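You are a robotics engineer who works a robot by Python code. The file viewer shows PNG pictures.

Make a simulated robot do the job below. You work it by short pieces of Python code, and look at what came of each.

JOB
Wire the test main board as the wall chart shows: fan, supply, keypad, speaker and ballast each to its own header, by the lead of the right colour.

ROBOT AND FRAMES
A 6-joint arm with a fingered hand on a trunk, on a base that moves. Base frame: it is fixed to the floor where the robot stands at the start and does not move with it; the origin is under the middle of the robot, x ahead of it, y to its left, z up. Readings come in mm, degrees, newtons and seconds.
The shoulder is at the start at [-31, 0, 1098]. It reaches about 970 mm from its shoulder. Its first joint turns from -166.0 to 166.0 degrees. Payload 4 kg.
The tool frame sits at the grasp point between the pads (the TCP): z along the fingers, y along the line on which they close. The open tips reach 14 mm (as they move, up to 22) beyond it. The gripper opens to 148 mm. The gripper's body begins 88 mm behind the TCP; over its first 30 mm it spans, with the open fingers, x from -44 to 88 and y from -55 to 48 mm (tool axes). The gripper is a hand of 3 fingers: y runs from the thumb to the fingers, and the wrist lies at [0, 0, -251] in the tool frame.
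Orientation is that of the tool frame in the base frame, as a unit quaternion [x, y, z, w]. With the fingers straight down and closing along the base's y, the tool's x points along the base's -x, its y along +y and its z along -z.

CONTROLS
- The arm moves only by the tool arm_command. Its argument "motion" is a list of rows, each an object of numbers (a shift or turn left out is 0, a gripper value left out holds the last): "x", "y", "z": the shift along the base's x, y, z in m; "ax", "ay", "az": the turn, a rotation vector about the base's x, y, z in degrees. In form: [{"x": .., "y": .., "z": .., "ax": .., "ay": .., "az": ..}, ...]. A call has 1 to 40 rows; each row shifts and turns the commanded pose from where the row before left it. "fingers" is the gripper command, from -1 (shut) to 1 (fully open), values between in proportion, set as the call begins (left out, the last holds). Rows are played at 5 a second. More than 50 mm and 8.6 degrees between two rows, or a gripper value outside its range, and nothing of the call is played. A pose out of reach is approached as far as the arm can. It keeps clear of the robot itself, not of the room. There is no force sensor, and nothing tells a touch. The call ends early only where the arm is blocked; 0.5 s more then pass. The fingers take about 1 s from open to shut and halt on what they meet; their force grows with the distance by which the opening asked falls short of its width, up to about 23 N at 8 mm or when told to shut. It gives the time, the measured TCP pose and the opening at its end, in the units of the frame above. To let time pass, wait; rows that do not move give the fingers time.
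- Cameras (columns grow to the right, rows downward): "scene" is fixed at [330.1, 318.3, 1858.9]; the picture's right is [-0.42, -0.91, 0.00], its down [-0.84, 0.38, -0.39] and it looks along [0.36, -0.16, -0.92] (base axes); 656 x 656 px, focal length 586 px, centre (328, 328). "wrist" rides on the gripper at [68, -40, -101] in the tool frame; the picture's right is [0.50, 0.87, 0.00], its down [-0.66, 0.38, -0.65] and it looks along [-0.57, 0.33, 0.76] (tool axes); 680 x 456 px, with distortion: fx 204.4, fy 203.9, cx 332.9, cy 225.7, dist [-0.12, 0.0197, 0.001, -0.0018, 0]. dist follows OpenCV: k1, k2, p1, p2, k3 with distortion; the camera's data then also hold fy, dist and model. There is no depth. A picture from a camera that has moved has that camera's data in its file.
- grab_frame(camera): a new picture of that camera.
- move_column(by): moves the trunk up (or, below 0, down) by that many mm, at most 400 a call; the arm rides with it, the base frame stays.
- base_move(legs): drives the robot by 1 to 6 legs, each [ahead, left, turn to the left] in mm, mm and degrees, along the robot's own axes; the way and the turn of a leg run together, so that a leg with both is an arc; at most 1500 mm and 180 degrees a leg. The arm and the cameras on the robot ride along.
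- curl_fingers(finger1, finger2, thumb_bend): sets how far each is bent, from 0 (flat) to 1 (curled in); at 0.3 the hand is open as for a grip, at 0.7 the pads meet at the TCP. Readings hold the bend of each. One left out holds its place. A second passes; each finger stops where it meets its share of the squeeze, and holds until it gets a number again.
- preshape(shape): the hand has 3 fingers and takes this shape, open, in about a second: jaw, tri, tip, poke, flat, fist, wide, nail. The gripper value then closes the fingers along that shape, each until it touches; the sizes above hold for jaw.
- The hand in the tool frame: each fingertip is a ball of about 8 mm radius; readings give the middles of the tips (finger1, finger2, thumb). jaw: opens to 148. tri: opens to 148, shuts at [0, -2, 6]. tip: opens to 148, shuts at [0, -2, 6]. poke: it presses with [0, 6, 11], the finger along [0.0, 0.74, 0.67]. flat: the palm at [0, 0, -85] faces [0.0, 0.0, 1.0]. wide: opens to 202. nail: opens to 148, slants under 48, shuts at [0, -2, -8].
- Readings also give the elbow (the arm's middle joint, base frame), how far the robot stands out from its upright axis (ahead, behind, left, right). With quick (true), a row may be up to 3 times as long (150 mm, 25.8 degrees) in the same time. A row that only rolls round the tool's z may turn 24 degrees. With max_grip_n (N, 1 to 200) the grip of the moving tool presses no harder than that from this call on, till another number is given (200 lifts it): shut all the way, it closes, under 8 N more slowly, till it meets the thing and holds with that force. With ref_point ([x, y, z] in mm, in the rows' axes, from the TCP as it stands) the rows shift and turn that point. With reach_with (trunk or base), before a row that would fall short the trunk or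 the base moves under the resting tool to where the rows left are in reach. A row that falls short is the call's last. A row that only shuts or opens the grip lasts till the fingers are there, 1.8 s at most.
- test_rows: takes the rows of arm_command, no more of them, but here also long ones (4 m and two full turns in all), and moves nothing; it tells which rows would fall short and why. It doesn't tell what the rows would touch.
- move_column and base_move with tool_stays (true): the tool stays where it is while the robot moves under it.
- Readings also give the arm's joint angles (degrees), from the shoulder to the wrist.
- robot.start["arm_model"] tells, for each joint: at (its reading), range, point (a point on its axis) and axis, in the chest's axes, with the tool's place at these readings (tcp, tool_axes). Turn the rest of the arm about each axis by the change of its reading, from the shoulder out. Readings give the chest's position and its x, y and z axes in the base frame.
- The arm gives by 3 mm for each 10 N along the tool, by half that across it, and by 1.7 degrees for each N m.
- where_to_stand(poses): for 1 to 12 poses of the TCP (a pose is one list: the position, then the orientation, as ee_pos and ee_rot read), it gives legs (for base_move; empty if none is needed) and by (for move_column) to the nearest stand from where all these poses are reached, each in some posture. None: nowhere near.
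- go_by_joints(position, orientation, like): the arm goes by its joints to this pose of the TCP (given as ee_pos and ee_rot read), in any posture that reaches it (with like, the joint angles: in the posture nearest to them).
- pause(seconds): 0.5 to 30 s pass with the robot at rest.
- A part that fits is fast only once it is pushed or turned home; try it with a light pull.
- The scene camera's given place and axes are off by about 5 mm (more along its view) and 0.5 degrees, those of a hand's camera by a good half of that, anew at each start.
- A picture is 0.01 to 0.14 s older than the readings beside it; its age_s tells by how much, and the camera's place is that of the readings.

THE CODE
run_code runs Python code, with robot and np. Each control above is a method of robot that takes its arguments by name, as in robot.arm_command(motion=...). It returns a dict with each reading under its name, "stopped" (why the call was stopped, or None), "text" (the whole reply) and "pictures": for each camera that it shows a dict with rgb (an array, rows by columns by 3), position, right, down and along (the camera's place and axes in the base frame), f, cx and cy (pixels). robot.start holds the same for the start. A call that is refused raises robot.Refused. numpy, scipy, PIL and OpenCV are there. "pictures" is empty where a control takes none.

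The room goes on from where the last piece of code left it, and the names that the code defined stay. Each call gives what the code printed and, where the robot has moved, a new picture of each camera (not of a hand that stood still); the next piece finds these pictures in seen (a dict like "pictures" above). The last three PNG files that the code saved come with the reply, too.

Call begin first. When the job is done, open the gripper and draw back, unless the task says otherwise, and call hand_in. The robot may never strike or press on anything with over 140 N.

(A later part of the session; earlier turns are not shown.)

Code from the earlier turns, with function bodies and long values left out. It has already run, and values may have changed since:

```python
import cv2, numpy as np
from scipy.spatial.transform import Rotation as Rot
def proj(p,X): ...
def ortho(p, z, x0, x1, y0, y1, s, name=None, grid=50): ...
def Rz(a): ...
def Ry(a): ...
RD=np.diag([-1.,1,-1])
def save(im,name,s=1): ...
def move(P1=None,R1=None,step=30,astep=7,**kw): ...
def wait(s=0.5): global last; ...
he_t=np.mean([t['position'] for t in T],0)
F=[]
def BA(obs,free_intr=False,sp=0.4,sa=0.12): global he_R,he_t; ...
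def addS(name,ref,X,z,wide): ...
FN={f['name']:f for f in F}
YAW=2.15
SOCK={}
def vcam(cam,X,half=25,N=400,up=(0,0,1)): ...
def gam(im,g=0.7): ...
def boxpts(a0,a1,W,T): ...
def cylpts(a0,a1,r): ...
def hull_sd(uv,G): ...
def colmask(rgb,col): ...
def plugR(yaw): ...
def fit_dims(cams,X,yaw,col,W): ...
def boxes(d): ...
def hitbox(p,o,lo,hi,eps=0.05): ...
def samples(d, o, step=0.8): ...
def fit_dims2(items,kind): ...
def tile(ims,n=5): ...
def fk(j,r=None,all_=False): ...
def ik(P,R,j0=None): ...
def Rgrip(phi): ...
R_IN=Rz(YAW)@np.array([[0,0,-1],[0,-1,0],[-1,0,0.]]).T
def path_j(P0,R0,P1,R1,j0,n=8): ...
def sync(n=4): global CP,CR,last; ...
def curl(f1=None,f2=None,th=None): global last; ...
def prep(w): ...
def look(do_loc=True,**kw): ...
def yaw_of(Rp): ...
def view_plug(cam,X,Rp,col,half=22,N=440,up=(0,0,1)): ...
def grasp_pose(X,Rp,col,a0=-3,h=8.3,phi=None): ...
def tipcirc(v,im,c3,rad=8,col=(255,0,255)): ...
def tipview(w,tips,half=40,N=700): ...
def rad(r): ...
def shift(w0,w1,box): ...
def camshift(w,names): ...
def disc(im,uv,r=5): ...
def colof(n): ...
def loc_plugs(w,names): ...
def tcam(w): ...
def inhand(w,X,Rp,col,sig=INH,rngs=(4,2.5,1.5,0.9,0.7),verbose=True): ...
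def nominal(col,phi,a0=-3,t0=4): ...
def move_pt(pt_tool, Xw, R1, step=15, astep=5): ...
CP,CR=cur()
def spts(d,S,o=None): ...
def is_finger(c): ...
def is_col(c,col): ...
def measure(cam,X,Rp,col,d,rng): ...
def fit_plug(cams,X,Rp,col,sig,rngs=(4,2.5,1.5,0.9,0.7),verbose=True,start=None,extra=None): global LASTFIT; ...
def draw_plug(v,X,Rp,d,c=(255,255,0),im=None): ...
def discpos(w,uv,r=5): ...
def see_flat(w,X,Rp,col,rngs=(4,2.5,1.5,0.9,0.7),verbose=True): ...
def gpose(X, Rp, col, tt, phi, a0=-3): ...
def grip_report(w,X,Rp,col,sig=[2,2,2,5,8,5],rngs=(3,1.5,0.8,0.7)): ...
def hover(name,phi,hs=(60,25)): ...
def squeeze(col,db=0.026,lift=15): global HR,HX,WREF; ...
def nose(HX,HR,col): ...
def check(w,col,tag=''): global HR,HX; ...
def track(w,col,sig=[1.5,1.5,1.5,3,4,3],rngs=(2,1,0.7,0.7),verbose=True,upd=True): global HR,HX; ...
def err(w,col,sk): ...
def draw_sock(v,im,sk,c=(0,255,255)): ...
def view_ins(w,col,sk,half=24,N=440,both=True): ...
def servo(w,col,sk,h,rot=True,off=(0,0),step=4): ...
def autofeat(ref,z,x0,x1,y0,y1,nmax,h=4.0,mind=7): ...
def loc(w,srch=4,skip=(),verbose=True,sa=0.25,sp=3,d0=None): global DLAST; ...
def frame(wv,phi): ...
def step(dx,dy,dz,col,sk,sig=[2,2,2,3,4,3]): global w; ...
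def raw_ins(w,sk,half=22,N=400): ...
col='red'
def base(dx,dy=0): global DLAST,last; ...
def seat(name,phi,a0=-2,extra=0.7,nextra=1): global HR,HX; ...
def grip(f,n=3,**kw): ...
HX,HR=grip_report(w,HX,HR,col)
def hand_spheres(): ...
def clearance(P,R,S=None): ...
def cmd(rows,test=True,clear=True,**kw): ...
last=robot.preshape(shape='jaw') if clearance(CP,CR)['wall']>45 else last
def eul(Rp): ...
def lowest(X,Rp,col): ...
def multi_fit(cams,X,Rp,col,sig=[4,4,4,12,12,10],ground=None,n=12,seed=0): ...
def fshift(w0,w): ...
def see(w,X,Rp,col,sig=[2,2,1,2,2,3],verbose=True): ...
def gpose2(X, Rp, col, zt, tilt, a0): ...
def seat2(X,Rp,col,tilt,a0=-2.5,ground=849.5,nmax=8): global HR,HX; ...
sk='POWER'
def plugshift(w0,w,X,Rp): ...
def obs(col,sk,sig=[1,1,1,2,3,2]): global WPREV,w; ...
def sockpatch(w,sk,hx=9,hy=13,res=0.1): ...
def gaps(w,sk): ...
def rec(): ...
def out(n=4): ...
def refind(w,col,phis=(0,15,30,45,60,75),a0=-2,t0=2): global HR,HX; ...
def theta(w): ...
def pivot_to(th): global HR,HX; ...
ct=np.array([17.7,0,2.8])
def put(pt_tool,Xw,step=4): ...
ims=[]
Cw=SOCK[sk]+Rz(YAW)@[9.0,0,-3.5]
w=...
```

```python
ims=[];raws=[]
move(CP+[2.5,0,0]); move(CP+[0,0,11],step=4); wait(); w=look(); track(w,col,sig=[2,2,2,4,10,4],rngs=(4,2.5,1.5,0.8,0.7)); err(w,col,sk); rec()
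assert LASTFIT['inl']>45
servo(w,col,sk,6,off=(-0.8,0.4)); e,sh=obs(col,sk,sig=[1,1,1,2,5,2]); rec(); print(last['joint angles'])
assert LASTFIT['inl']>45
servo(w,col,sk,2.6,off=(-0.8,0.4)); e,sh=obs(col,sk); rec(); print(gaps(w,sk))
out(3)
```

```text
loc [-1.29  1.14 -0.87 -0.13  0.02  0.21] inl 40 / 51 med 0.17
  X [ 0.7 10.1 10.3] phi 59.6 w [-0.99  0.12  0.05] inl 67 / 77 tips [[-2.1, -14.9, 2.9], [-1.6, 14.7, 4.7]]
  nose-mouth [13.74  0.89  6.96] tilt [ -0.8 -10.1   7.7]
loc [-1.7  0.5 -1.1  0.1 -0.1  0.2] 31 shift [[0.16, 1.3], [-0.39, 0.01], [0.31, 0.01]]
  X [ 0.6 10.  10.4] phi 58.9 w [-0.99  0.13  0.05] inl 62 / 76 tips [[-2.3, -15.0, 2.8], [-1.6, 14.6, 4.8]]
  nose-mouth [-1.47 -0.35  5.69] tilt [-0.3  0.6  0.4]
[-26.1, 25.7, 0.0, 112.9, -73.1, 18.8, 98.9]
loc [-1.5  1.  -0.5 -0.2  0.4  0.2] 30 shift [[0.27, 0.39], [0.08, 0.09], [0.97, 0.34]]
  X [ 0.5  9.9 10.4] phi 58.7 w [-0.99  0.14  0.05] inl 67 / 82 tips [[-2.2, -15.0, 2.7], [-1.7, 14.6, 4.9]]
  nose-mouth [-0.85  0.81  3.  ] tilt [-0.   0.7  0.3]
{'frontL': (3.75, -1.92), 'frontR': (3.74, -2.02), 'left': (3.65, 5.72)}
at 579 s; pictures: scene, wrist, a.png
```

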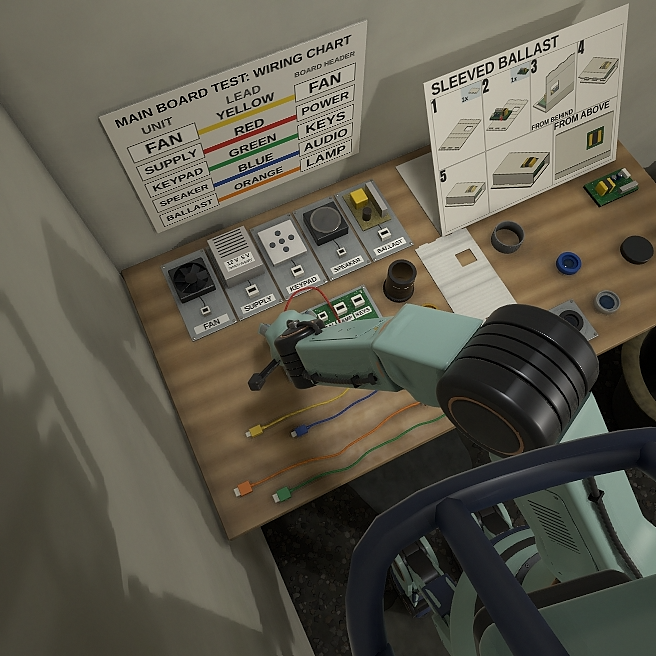

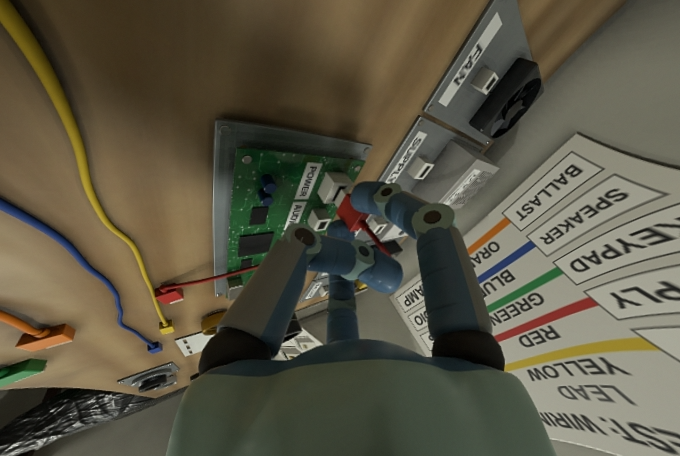

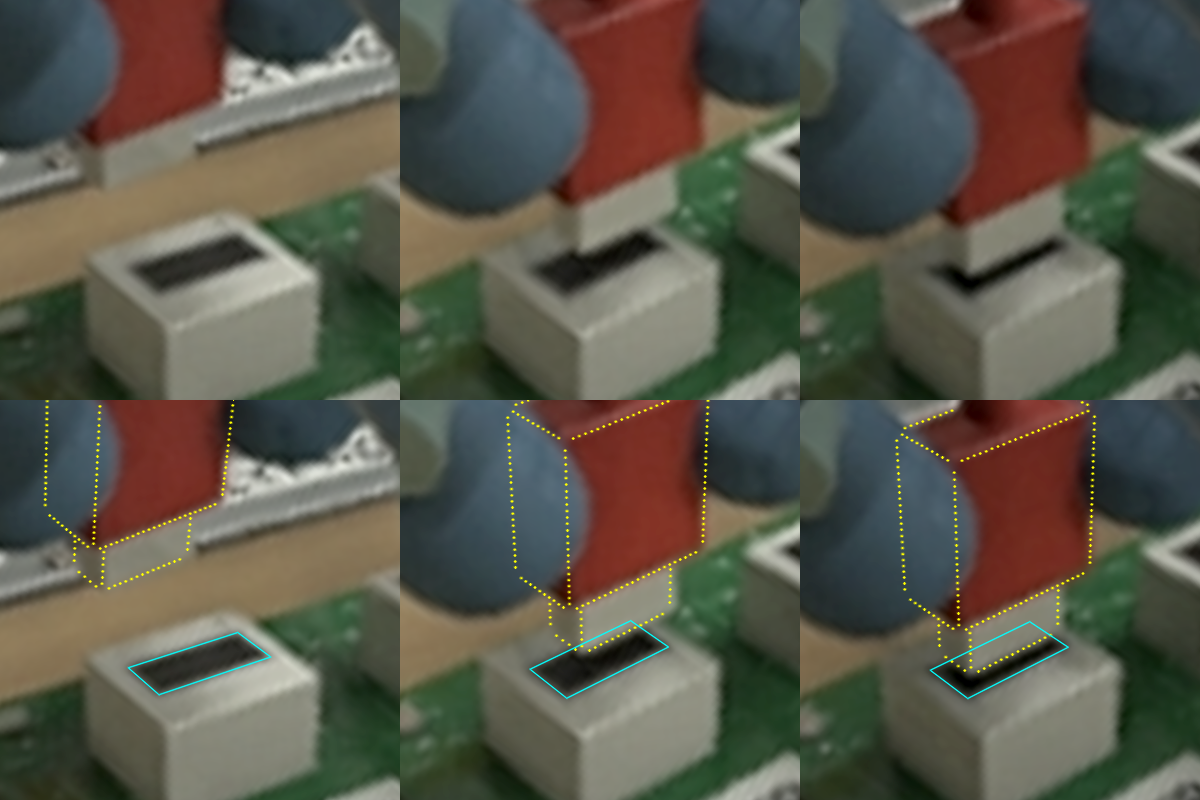

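```python
def obs(col,sk,sig=[1,1,1,2,3,2]):
    global w,WPREV
    WPREV=w; n0=nose(HX,HR,col); c=tcam(w); w=look(skip=('s'+sk,),verbose=False)
    track(w,col,sig=sig,verbose=False); tp=(np.array(w['tips'][:2])-HX)@HR
    if LASTFIT['inl']<40: raise RuntimeError('plug lost by tracker %d'%LASTFIT['inl'])
    n=w['TP']+w['TR']@nose(HX,HR,col); e=Rz(-YAW)@(n-SOCK[sk]); a=Rot.from_matrix(w['TR']@HR@R_IN.T).as_rotvec(degrees=True)
    return e,a,tp
def descend(col,sk,off,zend,nmax=8,dz=0.9,lim=0.6,gain=0.8):
    global E
    c=tcam(w); ref=proj(c,HX+HR@[8,0,5])[0]; dirn=proj(c,HX+HR@[7,0,5])[0]-ref
    for i in range(nmax):
        lat=gain*(np.array(off)-E[:2]) if E[2]>0.9 else np.zeros(2)
        move(CP+Rz(YAW)@[lat[0],lat[1],-dz]); wait(); E,a,tp=obs(col,sk); rec()
        back=(proj(c,HX+HR@[8,0,5])[0]-ref)@dirn/(dirn@dirn)
        print('nose',E.round(2),'tilt',a.round(1),'back %.2f'%back,'tips',tp.round(1).tolist(),'d',w['d'][:3].round(1),gaps(w,sk))
        if back>lim or E[2]<zend: break
ims=[];raws=[]; E=e
descend(col,sk,(-0.7,0.3),-3.5); out(4)
```

```text
nose [-0.72  0.86  2.24] tilt [ 0.2 -0.5  0.4] back 0.15 tips [[-1.9, -15.0, 2.4], [-1.5, 14.6, 4.6]] d [-1.7  1.4 -0.7] {'frontL': (2.1, -2.64), 'frontR': (2.34, -2.55), 'left': (3.09, 6.18)}
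nose [-0.07  0.2   1.6 ] tilt [ 0.7 -3.4  0.1] back 0.43 tips [[-1.7, -14.9, 2.6], [-1.6, 14.7, 4.7]] d [-2.1  0.9 -0.8] {'frontL': (1.95, -2.7), 'frontR': (2.27, -2.45), 'left': (3.3, 6.03)}
nose [ 0.13 -0.05  0.9 ] tilt [ 0.8 -1.5 -0.1] back 0.44 tips [[-1.5, -14.8, 2.7], [-1.4, 14.8, 4.6]] d [-0.8  0.5 -0.6] {'frontL': (1.17, -3.1), 'frontR': (1.85, -2.5), 'left': (3.2, 6.08)}
nose [ 0.12 -0.16  0.66] tilt [ 0.5 -2.1  0. ] back 0.79 tips [[-1.3, -14.8, 2.7], [-1.0, 14.8, 4.7]] d [-1.   0.5 -0.3] {'frontL': (0.75, -3.28), 'frontR': (1.7, -2.57), 'left': (3.33, 6.09)}
at 583 s; pictures: scene, wrist, a.png
```

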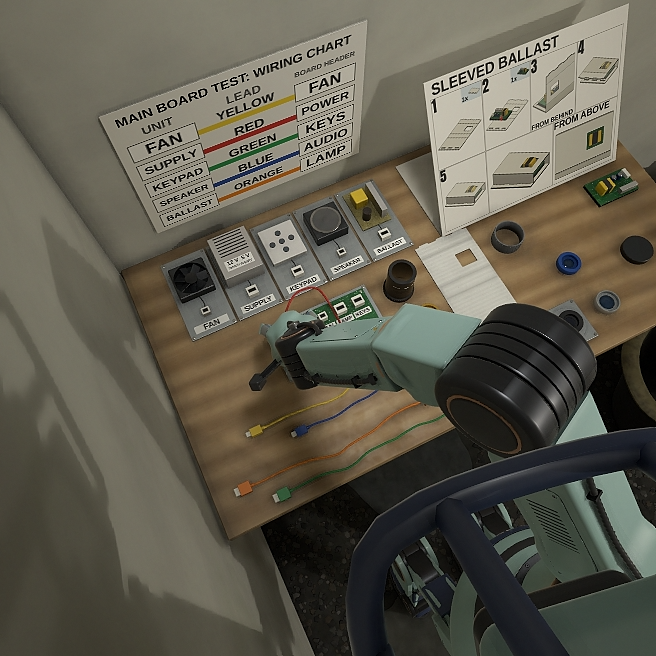

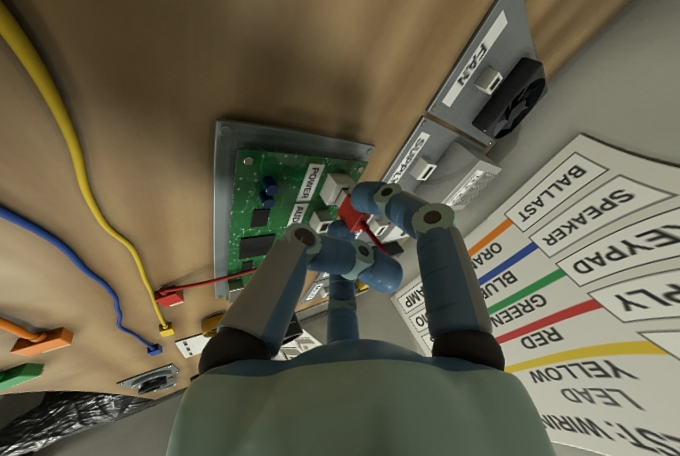

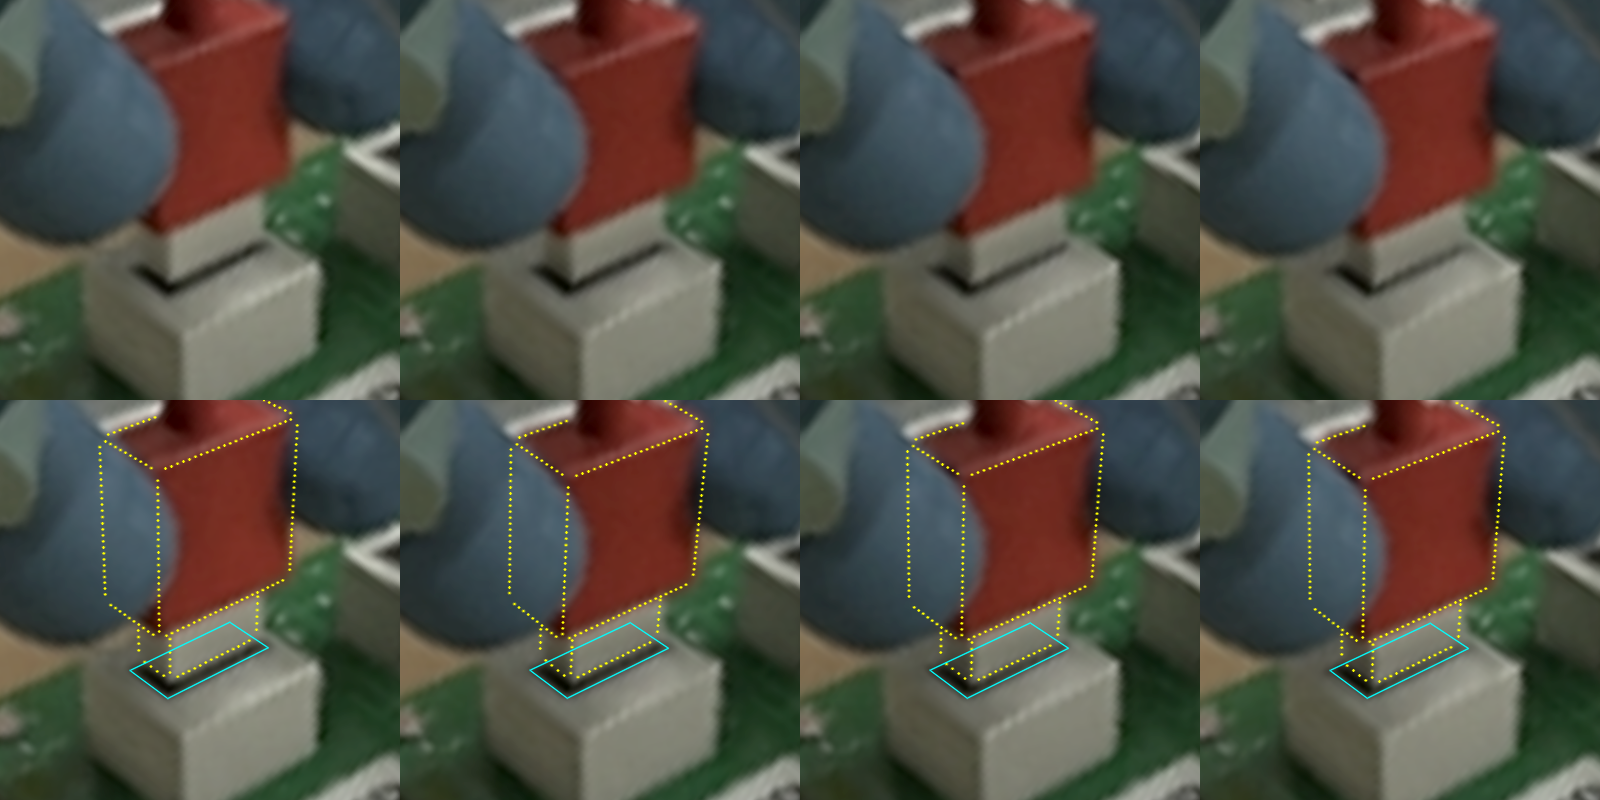

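```python
def gapimg(w,sk):
    hw=7.4 if FN['s'+sk]['hy']>7 else 4.85
    im=np.clip(sockpatch(w,sk,res=0.065)[0]*1.5,0,255).astype(np.uint8); s=1/0.065
    im=np.dstack([im]*3); cv2.rectangle(im,(int((13-hw)*s),int((9-3.35)*s)),(int((13+hw)*s),int((9+3.35)*s)),(0,255,255),1); return im[:277,:400]
G=[gapimg(w,sk)]
ims=[];raws=[]; rec()
def nudge(dd):
    global E
    c=tcam(w); ref=proj(c,HX+HR@[8,0,5])[0]; dirn=proj(c,HX+HR@[7,0,5])[0]-ref
    move(CP+Rz(YAW)@np.array(dd,float)); wait(); E,a,tp=obs(col,sk); rec(); G.append(gapimg(w,sk))
    back=(proj(c,HX+HR@[8,0,5])[0]-ref)@dirn/(dirn@dirn)
    print(dd,'nose',E.round(2),'tilt',a.round(1),'back %.2f'%back,'tips',tp.round(1).tolist(),'d',w['d'][:3].round(1)); return back
nudge((0,0.9,0)); nudge((0,0.4,-0.7)); nudge((0,0,-0.9))
out(4); save(np.hstack(G),'b.png')
```

```text
(0, 0.9, 0) nose [-0.13  0.09  0.87] tilt [-1.  -1.5  0.4] back -0.02 tips [[-1.7, -14.9, 2.2], [-0.7, 14.6, 4.5]] d [-0.7  0.4 -0. ]
(0, 0.4, -0.7) nose [0.01 0.06 0.54] tilt [-0.8 -1.9  0.5] back 0.26 tips [[-1.5, -15.0, 2.5], [-1.9, 14.9, 3.8]] d [-0.9 -0.   0.2]
(0, 0, -0.9) nose [ 0.24  0.22 -0.25] tilt [-0.7 -1.8 -0.1] back 1.44 tips [[-0.9, -14.1, 3.0], [-0.8, 14.3, 3.8]] d [-0.8  0.7 -0.8]
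at 586 s; pictures: scene, wrist, a.png, b.png
```

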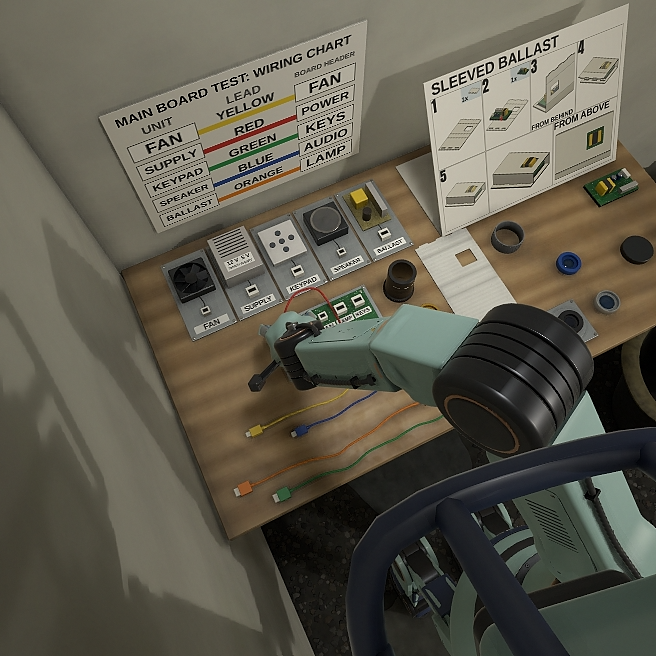

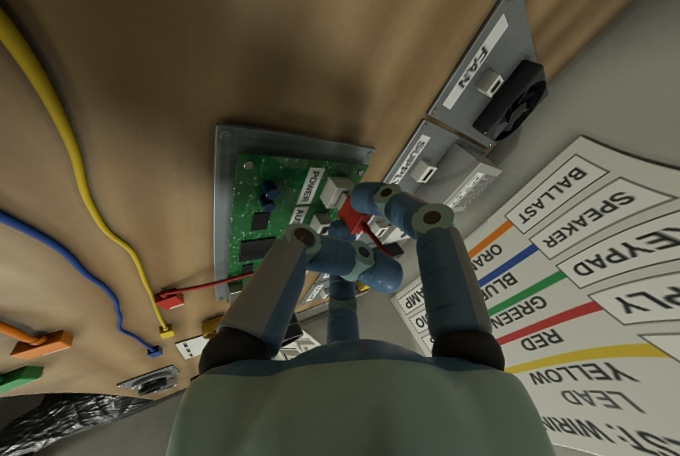

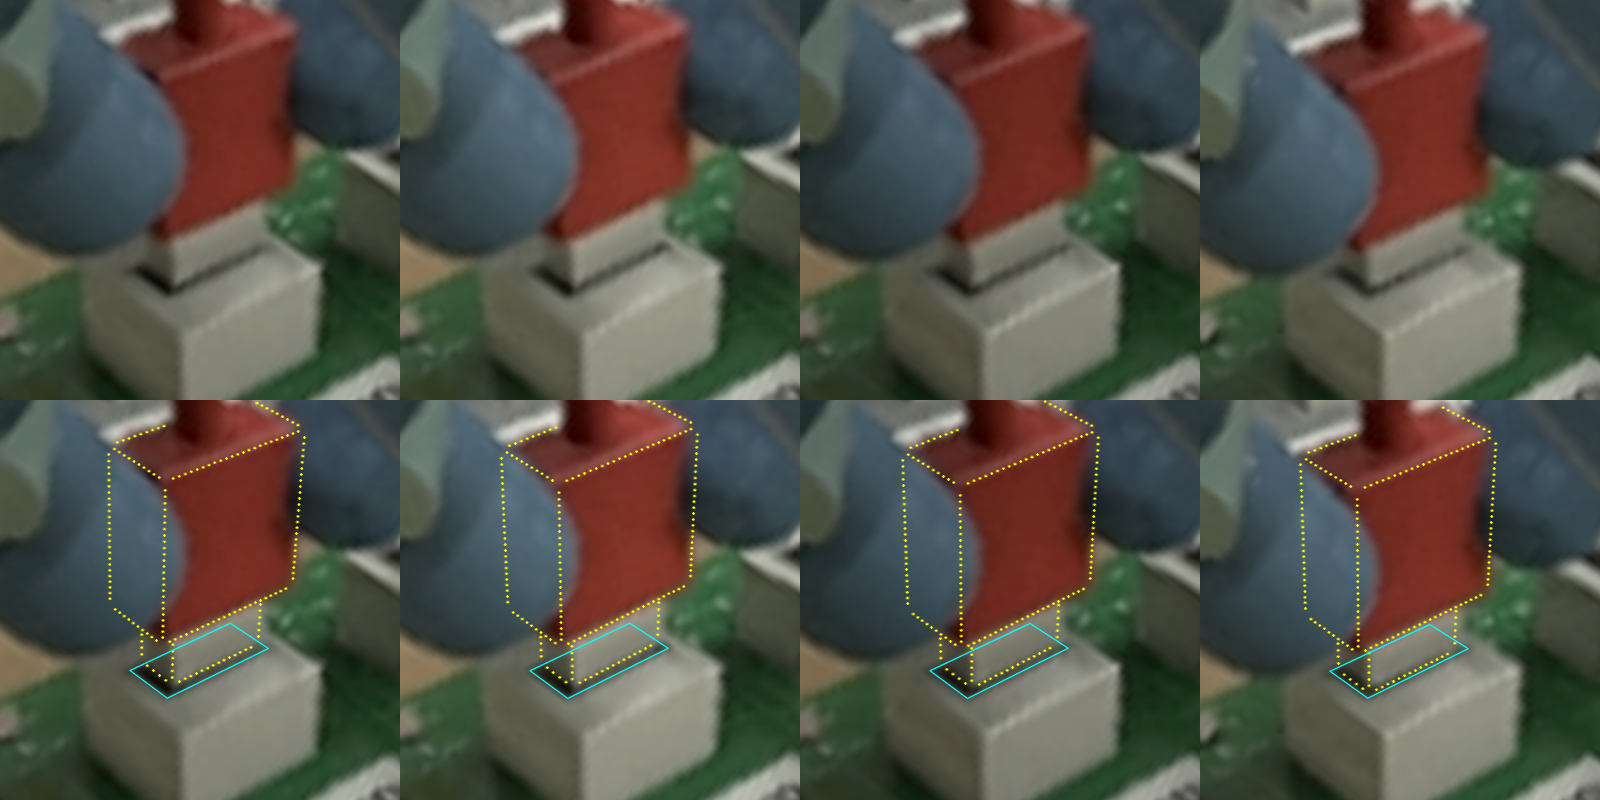

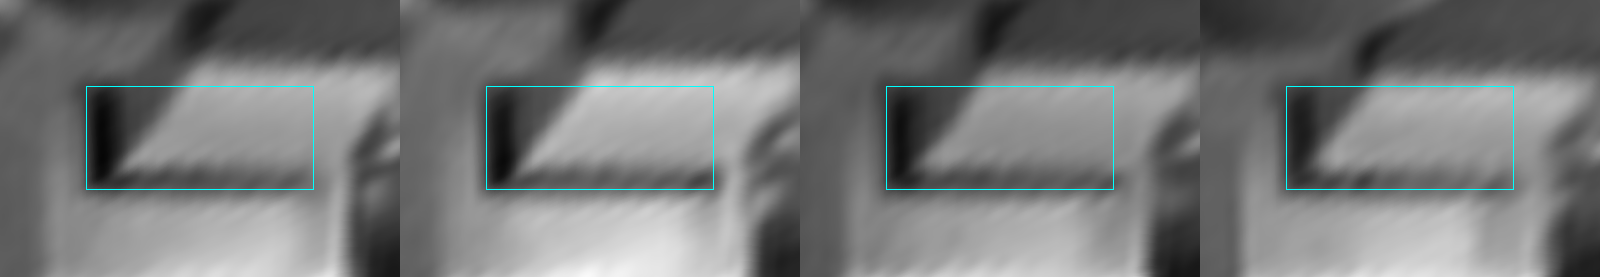

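```python
ims=[];raws=[];G=[]
for dd in [(0,0.7,-0.3),(0,0,-0.9),(0,0,-0.9),(0,0,-0.9)]:
    nudge(dd)
    tp=(np.array(w['tips'][:2])-HX)@HR
    if tp[:,2].max()>5.8: break
out(4); save(np.hstack(G),'b.png')
```

```text
(0, 0.7, -0.3) nose [ 0.17  0.23 -0.18] tilt [-0.7 -1.9 -0.3] back 0.01 tips [[-0.8, -14.1, 3.0], [-0.7, 14.3, 3.6]] d [-0.8  0.  -0.5]
(0, 0, -0.9) nose [ 0.12  0.35 -0.27] tilt [-1.3 -2.1 -0.3] back 0.69 tips [[-0.4, -14.2, 2.9], [0.1, 14.2, 3.6]] d [-0.8  0.5 -0.3]
(0, 0, -0.9) nose [ 0.65  0.58 -0.34] tilt [-1.4 -3.  -0.3] back 1.82 tips [[2.1, -13.6, 2.2], [1.7, 13.0, 5.1]] d [-0.9  0.3 -1.3]
(0, 0, -0.9) nose [ 0.56  1.67 -1.48] tilt [ 1.  -2.2  0.8] back 0.07 tips [[2.1, -12.6, 2.8], [2.0, 12.4, 7.3]] d [-0.8  0.4 -1.7]
at 591 s; pictures: scene, wrist, a.png, b.png
```

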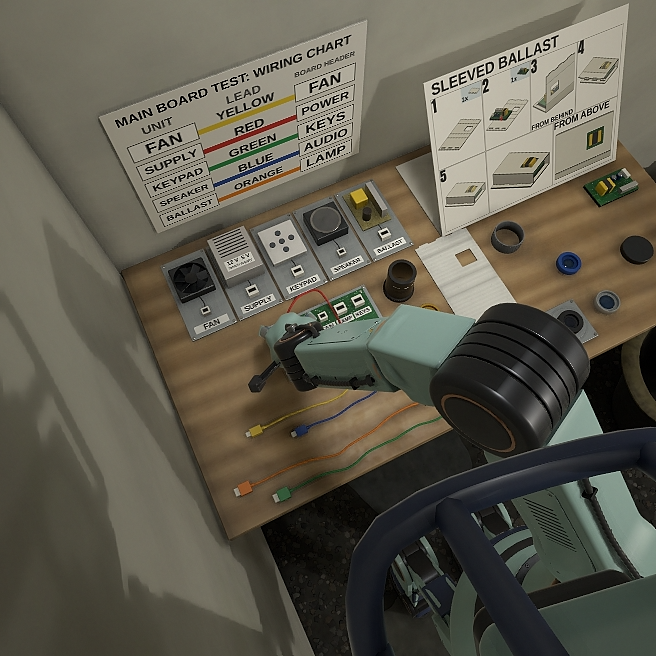

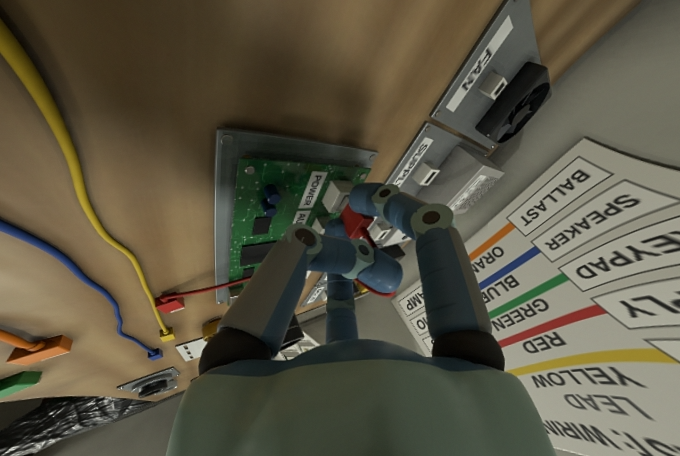

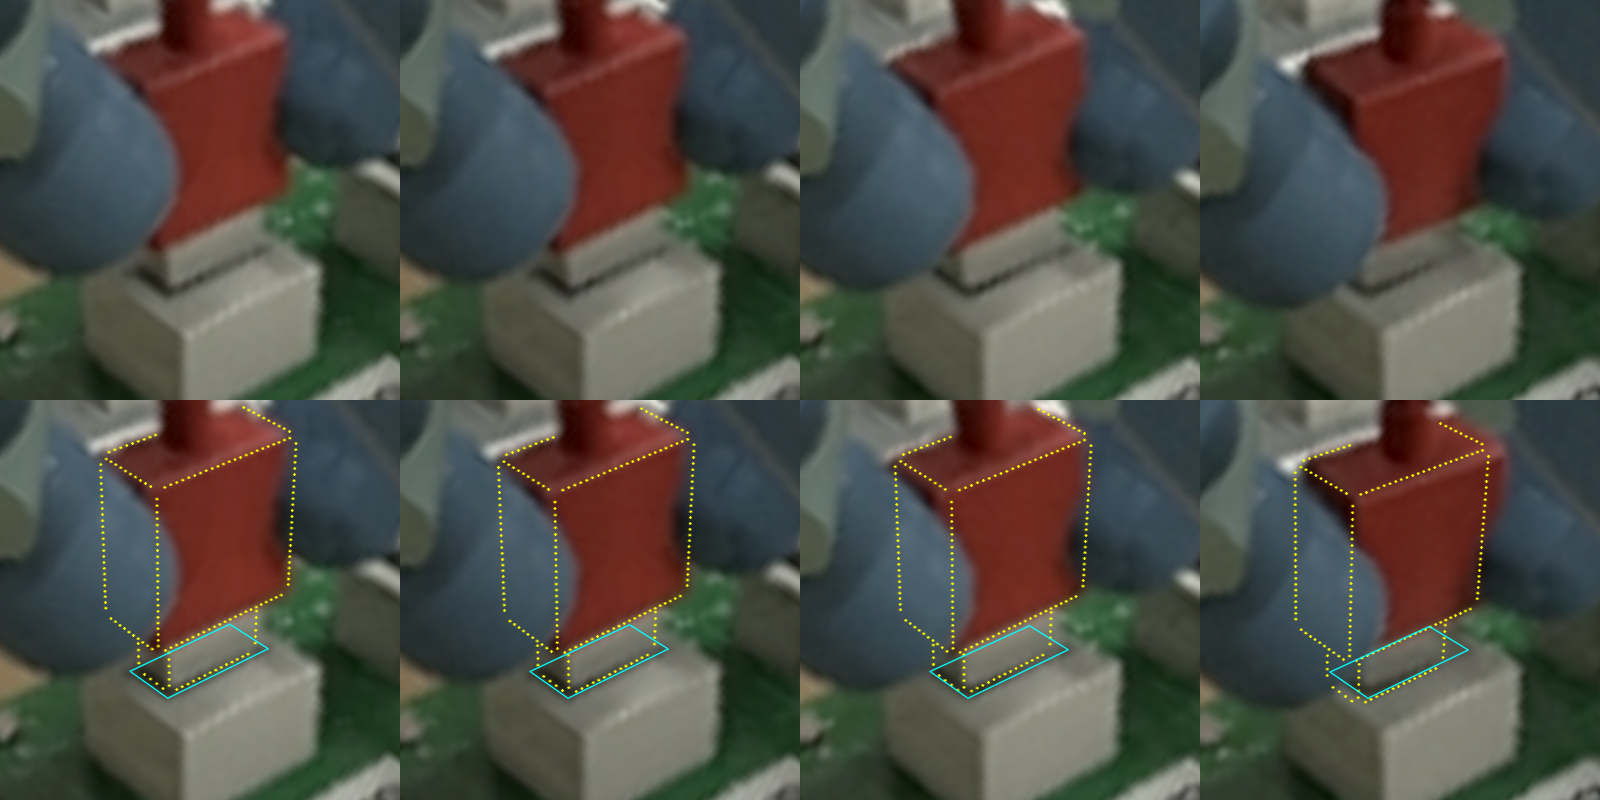

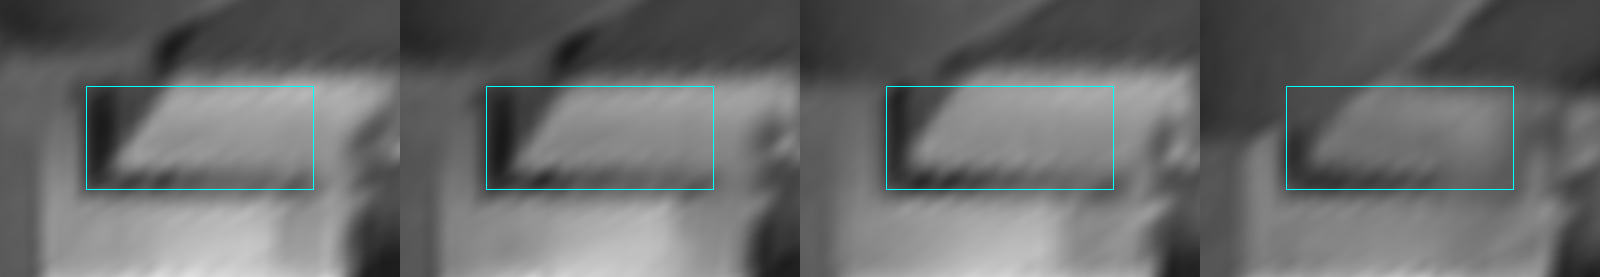

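```python
GL=[w]
move(CP+[0,0,12],step=3); wait(); w=look(); print(last['fingertips'])
try: refind(w,col,phis=(30,45,60,75),a0=2,t0=4)
except Exception as ex: print(ex)
save(view_ins(w,col,sk,35,500),'a.png')
```

```text
loc [-0.59  0.99 -0.62 -0.17  0.38  0.18] inl 32 / 40 med 0.18
[[13.6, 10.6, 5.5], [-12.6, 4.9, 4.0], [-0.2, 28.9, -38.7]]
  X [ 0.5 11.2  9.1] phi 30.6 w [-1.    0.02 -0.05] inl 39 / 51 tips [[-1.9, -13.0, 3.8], [3.3, 13.2, 7.2]]
at 593 s; pictures: scene, wrist, a.png
```

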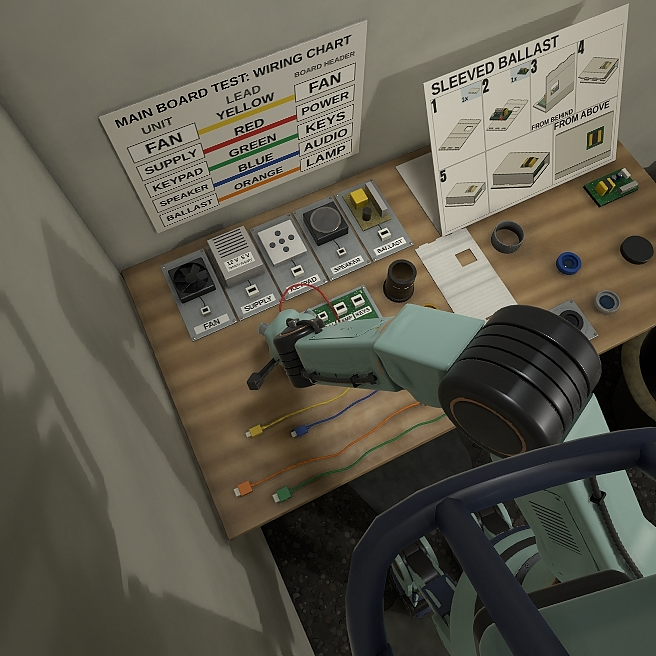

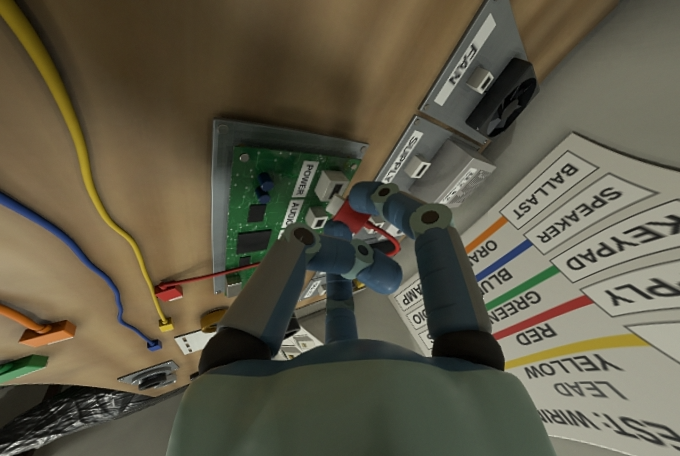

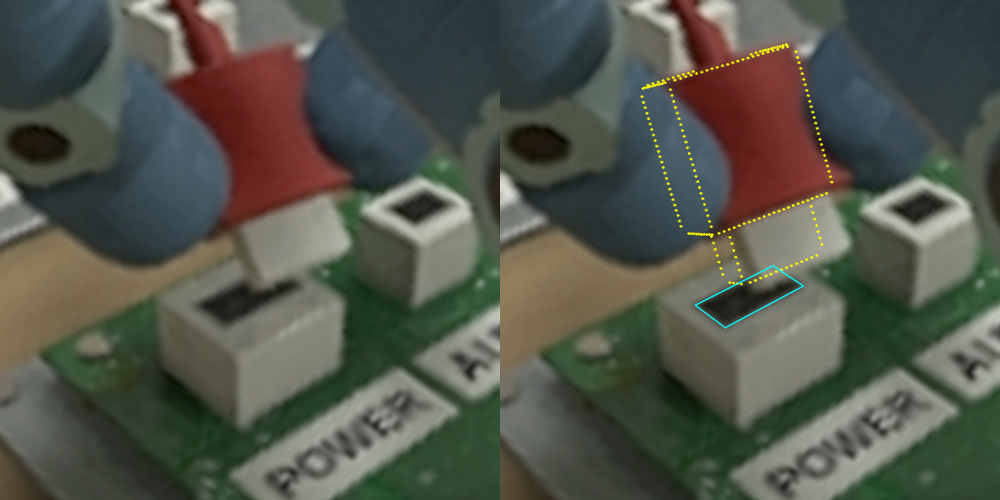

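```python
move(CP+[0,10,25],step=6); wait(); w=look(False); refind(w,col,phis=(0,15,30,45),a0=1,t0=5)
move_pt(HX,np.array([700,275,915.]),Rz(-90)@RD,step=8,astep=3); wait(); w=look(False); refind(w,col,phis=(0,15,30,45),a0=1,t0=5); ims=[view_plug(tcam(w),HX,HR,col,25,360,(0,0,-1))]
Rp_des=Rz(92)@Ry(14)
Rt=Rp_des@HR.T; print(Rt[:,2].round(2))
move_pt(HX,np.array([672,290,895.]),Rz(-178)@RD,step=8,astep=5); wait(); w=look(); refind(w,col,phis=(0,15,30,45),a0=1,t0=5); ims.append(view_plug(tcam(w),HX,HR,col,25,360,(0,0,-1)))
save(np.vstack(ims),'a.png')
```

```text
X [0.3 9.  8.7] phi -7.8 w [-0.99 -0.01 -0.11] inl 39 / 50 tips [[2.2, -13.3, 4.4], [4.3, 13.4, 2.6]]
  X [-0.1  8.6  7. ] phi -11.2 w [-1.   -0.07  0.01] inl 35 / 52 tips [[1.3, -13.0, 0.9], [3.4, 13.3, 1.9]]
[ 0.01 -0.43 -0.91]
loc [-0.09  1.2   0.73  0.02  0.24  0.04] inl 27 / 30 med 0.17
  X [-0.6 10.6 10.1] phi -4.6 w [-1.    0.03  0.08] inl 28 / 41 tips [[3.0, -13.1, 4.2], [6.6, 13.0, 5.9]]
at 603 s; pictures: scene, wrist, a.png
```

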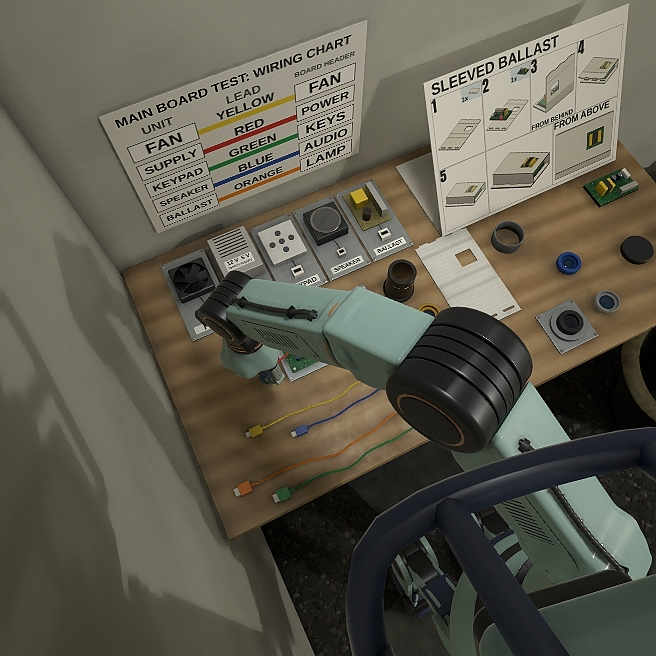

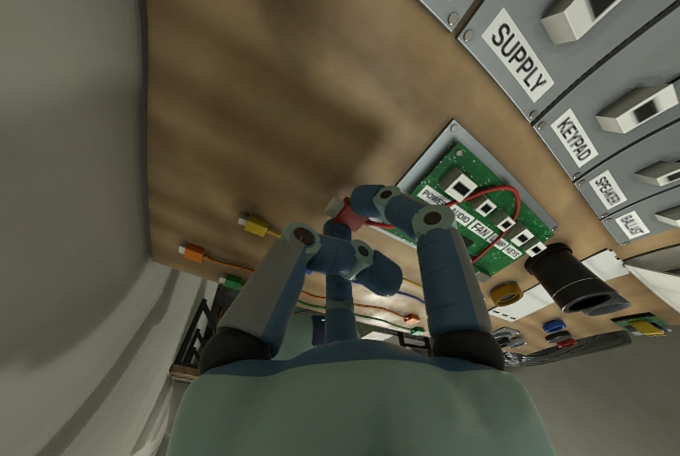

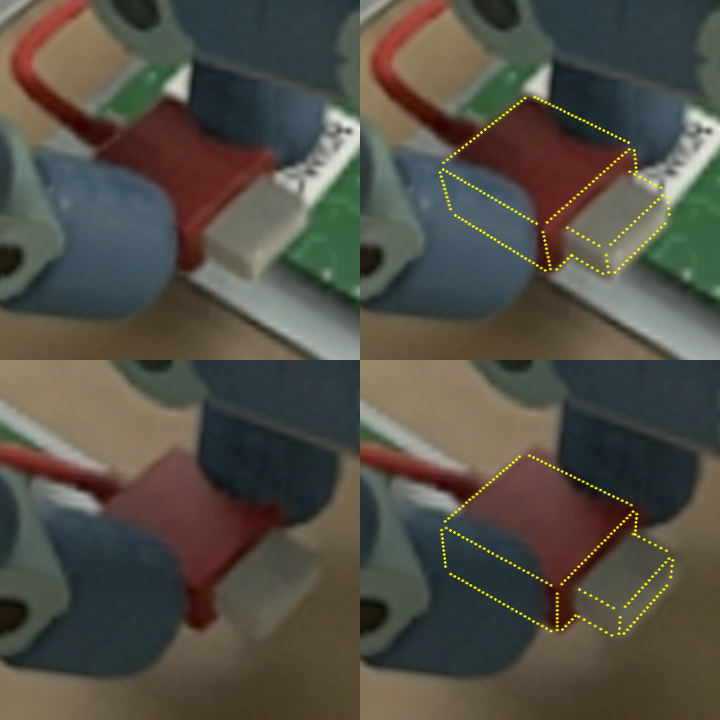

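```python
print(CP,eul(CR) if callable(eul) else None,HX,HR)
r=robot.grab_frame(camera='scene'); r2=robot.grab_frame(camera='wrist')
from PIL import Image
Image.fromarray(r['pictures']['scene']['rgb']).save('s.png'); Image.fromarray(r2['pictures']['wrist']['rgb']).save('w.png')
print(r['text'])
```

```text
[671.77762203 298.58941951 901.9580633 ] [  2.   0. 180.] [-0.60079987 10.57275702 10.10090391] [[-0.03893745 -0.9959638  -0.08087014]
 [-0.99602713  0.03219844  0.08302536]
 [-0.08008636  0.08378165 -0.9932607 ]]
taken
at 603 s; pictures: s.png, w.png
```

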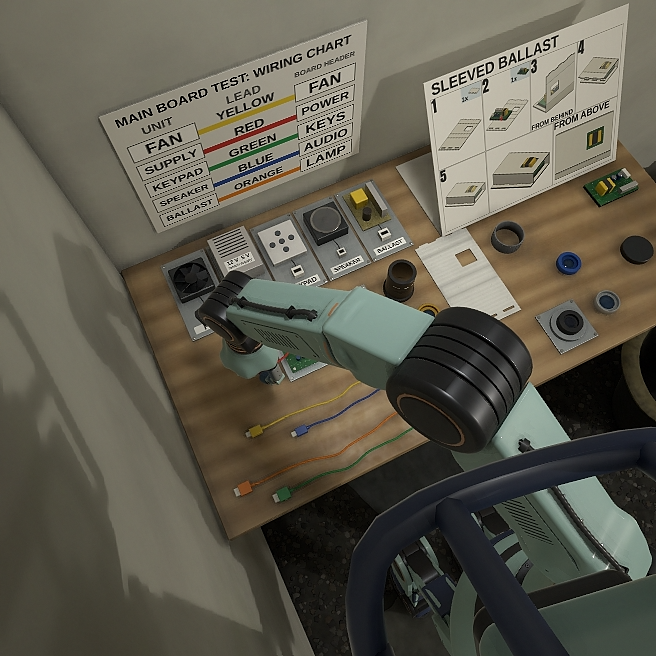

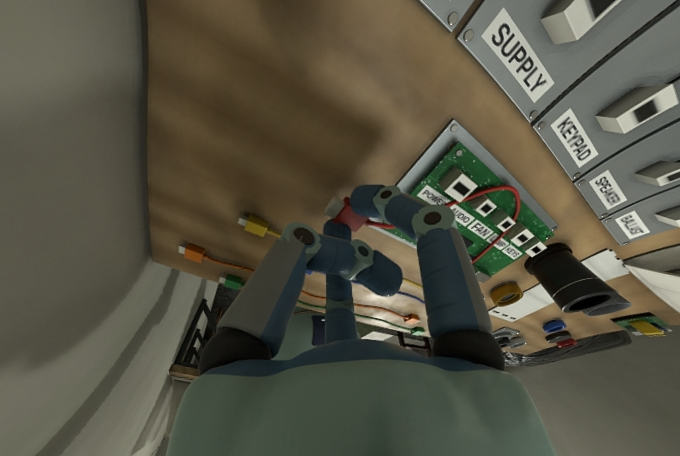

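```python
print(hand_spheres().round(0))
w=look(); track(w,'red')
ortho(w['cam'],862.4,560,800,30,330,3,'a.png')
print(he_t, [ (f['name'],f['X'].round(0).tolist()) for f in F if f['hy']>5])
```

```text
[[  75.  -48. -106.   17.]
 [  55.  -35. -120.   14.]
 [   0.    0. -115.   54.]
 [   0.    0. -170.   50.]
 [   0.    0. -251.   75.]
 [  12.    8.    5.    7.]
 [ -14.    5.    5.    7.]
 [  -0.   28.  -41.    7.]
 [  43.   25.  -40.    9.]
 [ -43.   25.  -40.    9.]
 [   0.  -30.  -40.    9.]]
loc [-0.09  1.21  0.73  0.02  0.24  0.04] inl 27 / 30 med 0.17
  X [ 0.1 11.  10.8] phi -3.6 w [-0.99  0.06  0.13] inl 32 / 46 tips [[3.1, -12.8, 4.3], [7.3, 13.1, 7.3]]
[  68.75798699  -45.61505971 -104.17878409] [('POWER', [706.0, 223.0, 862.0]), ('AUDIO', [707.0, 186.0, 863.0]), ('FAN', [708.0, 150.0, 863.0]), ('LAMP', [710.0, 114.0, 863.0]), ('KEYS', [711.0, 77.0, 862.0]), ('uSUPPLY', [812.0, 248.0, 853.0]), ('uKEYPAD', [815.0, 153.0, 853.0]), ('uSPEAKER', [820.0, 65.0, 853.0]), ('uFAN', [809.0, 343.0, 852.0]), ('uBALLAST', [823.0, -36.0, 853.0]), ('sPOWER', [727.0, 223.0, 876.0]), ('sAUDIO', [728.0, 187.0, 876.0]), ('sFAN', [729.0, 151.0, 876.0]), ('sLAMP', [731.0, 114.0, 876.0]), ('sKEYS', [732.0, 78.0, 876.0]), ('suFAN', [833.0, 345.0, 866.0]), ('suSUPPLY', [837.0, 249.0, 866.0]), ('suKEYPAD', [841.0, 155.0, 866.0]), ('suSPEAKER', [844.0, 60.0, 866.0]), ('suBALLAST', [848.0, -35.0, 866.0])]
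at 603 s; pictures: a.png
```

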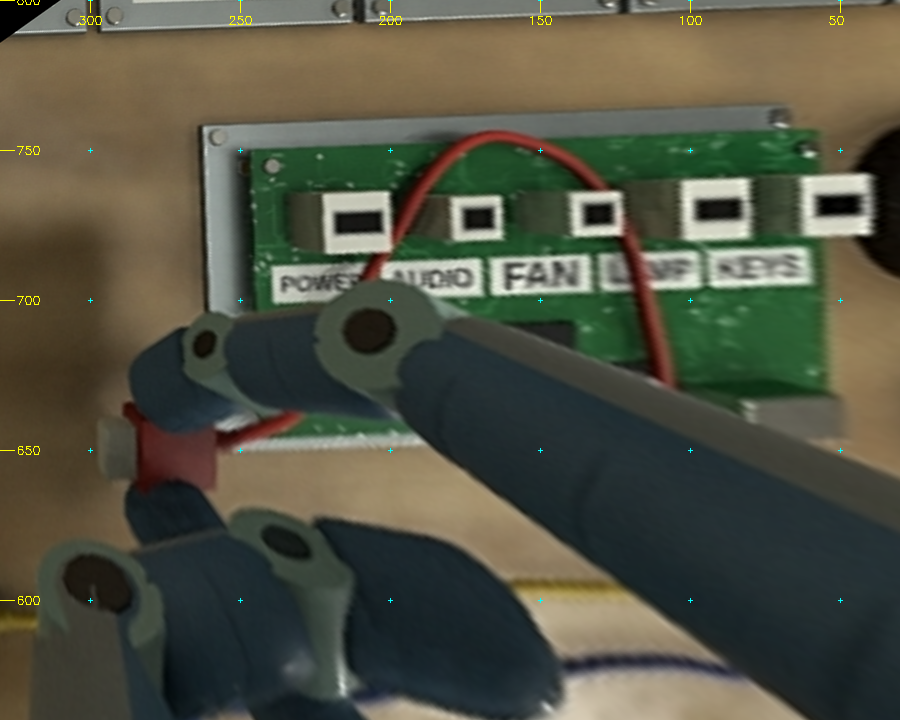

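```python
m=np.array(last['fingertips'][:2]).mean(0)
move_pt(m,np.array([660,262,890.]),Rz(40)@CR); wait(1)
w=look(); refind(w,'red',phis=(-15,-5,5,15),a0=2,t0=4)
print(last['joint angles'])
save(np.hstack([tipview(w,[],35,450),view_plug(tcam(w),HX,HR,'red',25,450,(0,0,-1))]),'b.png')
ortho(w['cam'],862.4,600,780,170,320,5,'a.png',grid=10)
```

```text
loc [-0.44  1.71  0.12 -0.02  0.05 -0.03] inl 13 / 16 med 0.13
  X [-1.3  9.4  7.5] phi -15.4 w [-1.   -0.02 -0.01] inl 34 / 43 tips [[3.0, -13.2, 2.4], [4.7, 13.1, 1.3]]
[-26.5, 31.7, 0.0, 94.6, -5.5, 45.8, 78.6]
at 606 s; pictures: scene, wrist, b.png, a.png
```

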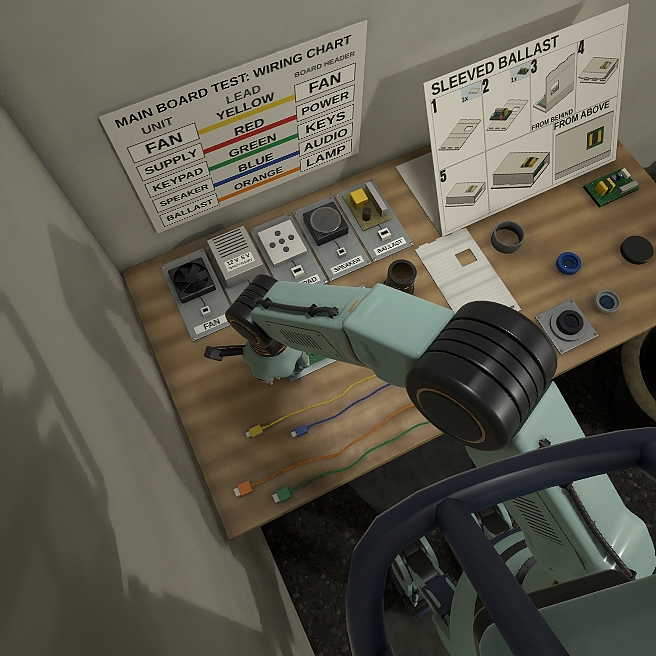

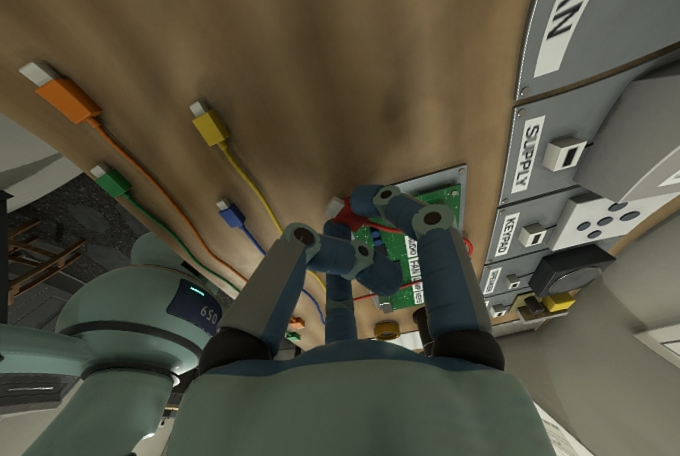

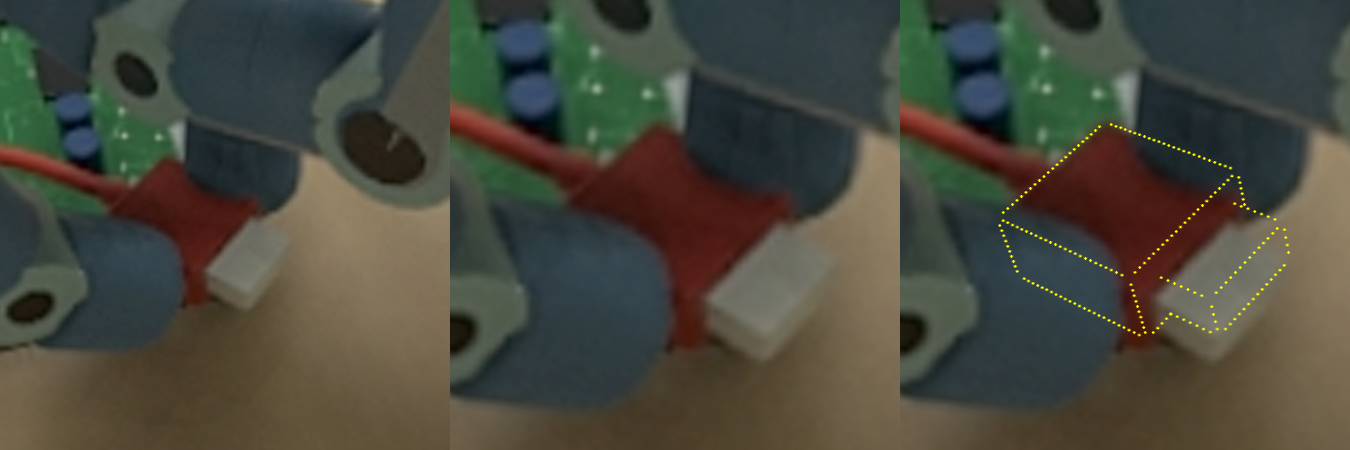

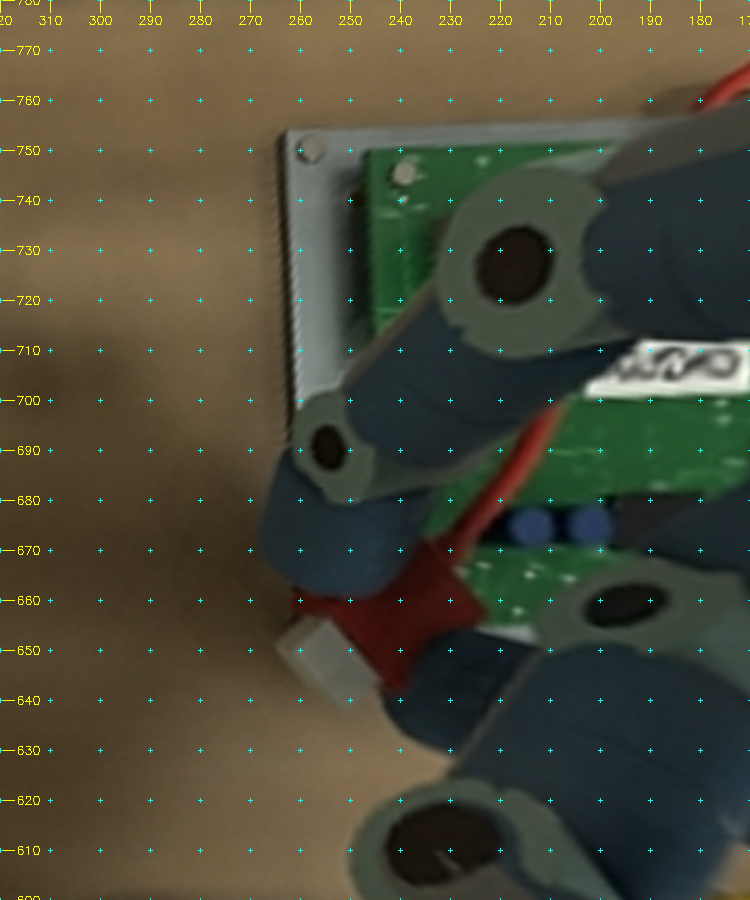

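```python
def hfit(w,col,X0,R0,sig=[3,2,3,10,12,10],n=16,seed=0,sw=0.5):
    global HX,HR
    tips=np.array(w['tips'][:2]); ex=lambda X,R:[((tips.mean(0)-X)@R[:,1])/sw]
    rs=np.random.RandomState(seed); res=[]
    for i in range(n):
        x=rs.randn(6)*np.array(sig)*[0.5,0.3,0.5,0.7,0.7,0.6]*(i>0)
        s0=(X0+R0@x[:3],R0@Rot.from_rotvec(x[3:],degrees=True).as_matrix())
        X2,R2=fit_plug(tcam(w),X0,R0,col,sig,rngs=(3,2,1.2,0.8,0.7),verbose=False,start=s0,extra=ex)
        res.append((LASTFIT['inl']-0.5*np.sum((LASTFIT['x']/sig)**2),X2,R2,LASTFIT['inl'],LASTFIT['n']))
    res.sort(key=lambda r:-r[0]); HX,HR=res[0][1:3]; track(w,col)
hfit(w,'red',np.array([0,11,10.]),Rgrip(0))
save(view_plug(tcam(w),HX,HR,'red',25,450,(0,0,-1)),'b.png'); print(w['tips'])
```

```text
X [-0.5 11.8 12.3] phi -8.8 w [-1.    0.04  0.05] inl 21 / 34 tips [[4.8, -13.1, 6.4], [8.6, 13.1, 7.0]]
[[12.0, 7.5, 4.6], [-14.3, 4.9, 4.8], [-0.5, 27.9, -40.9]]
at 606 s; pictures: b.png
```

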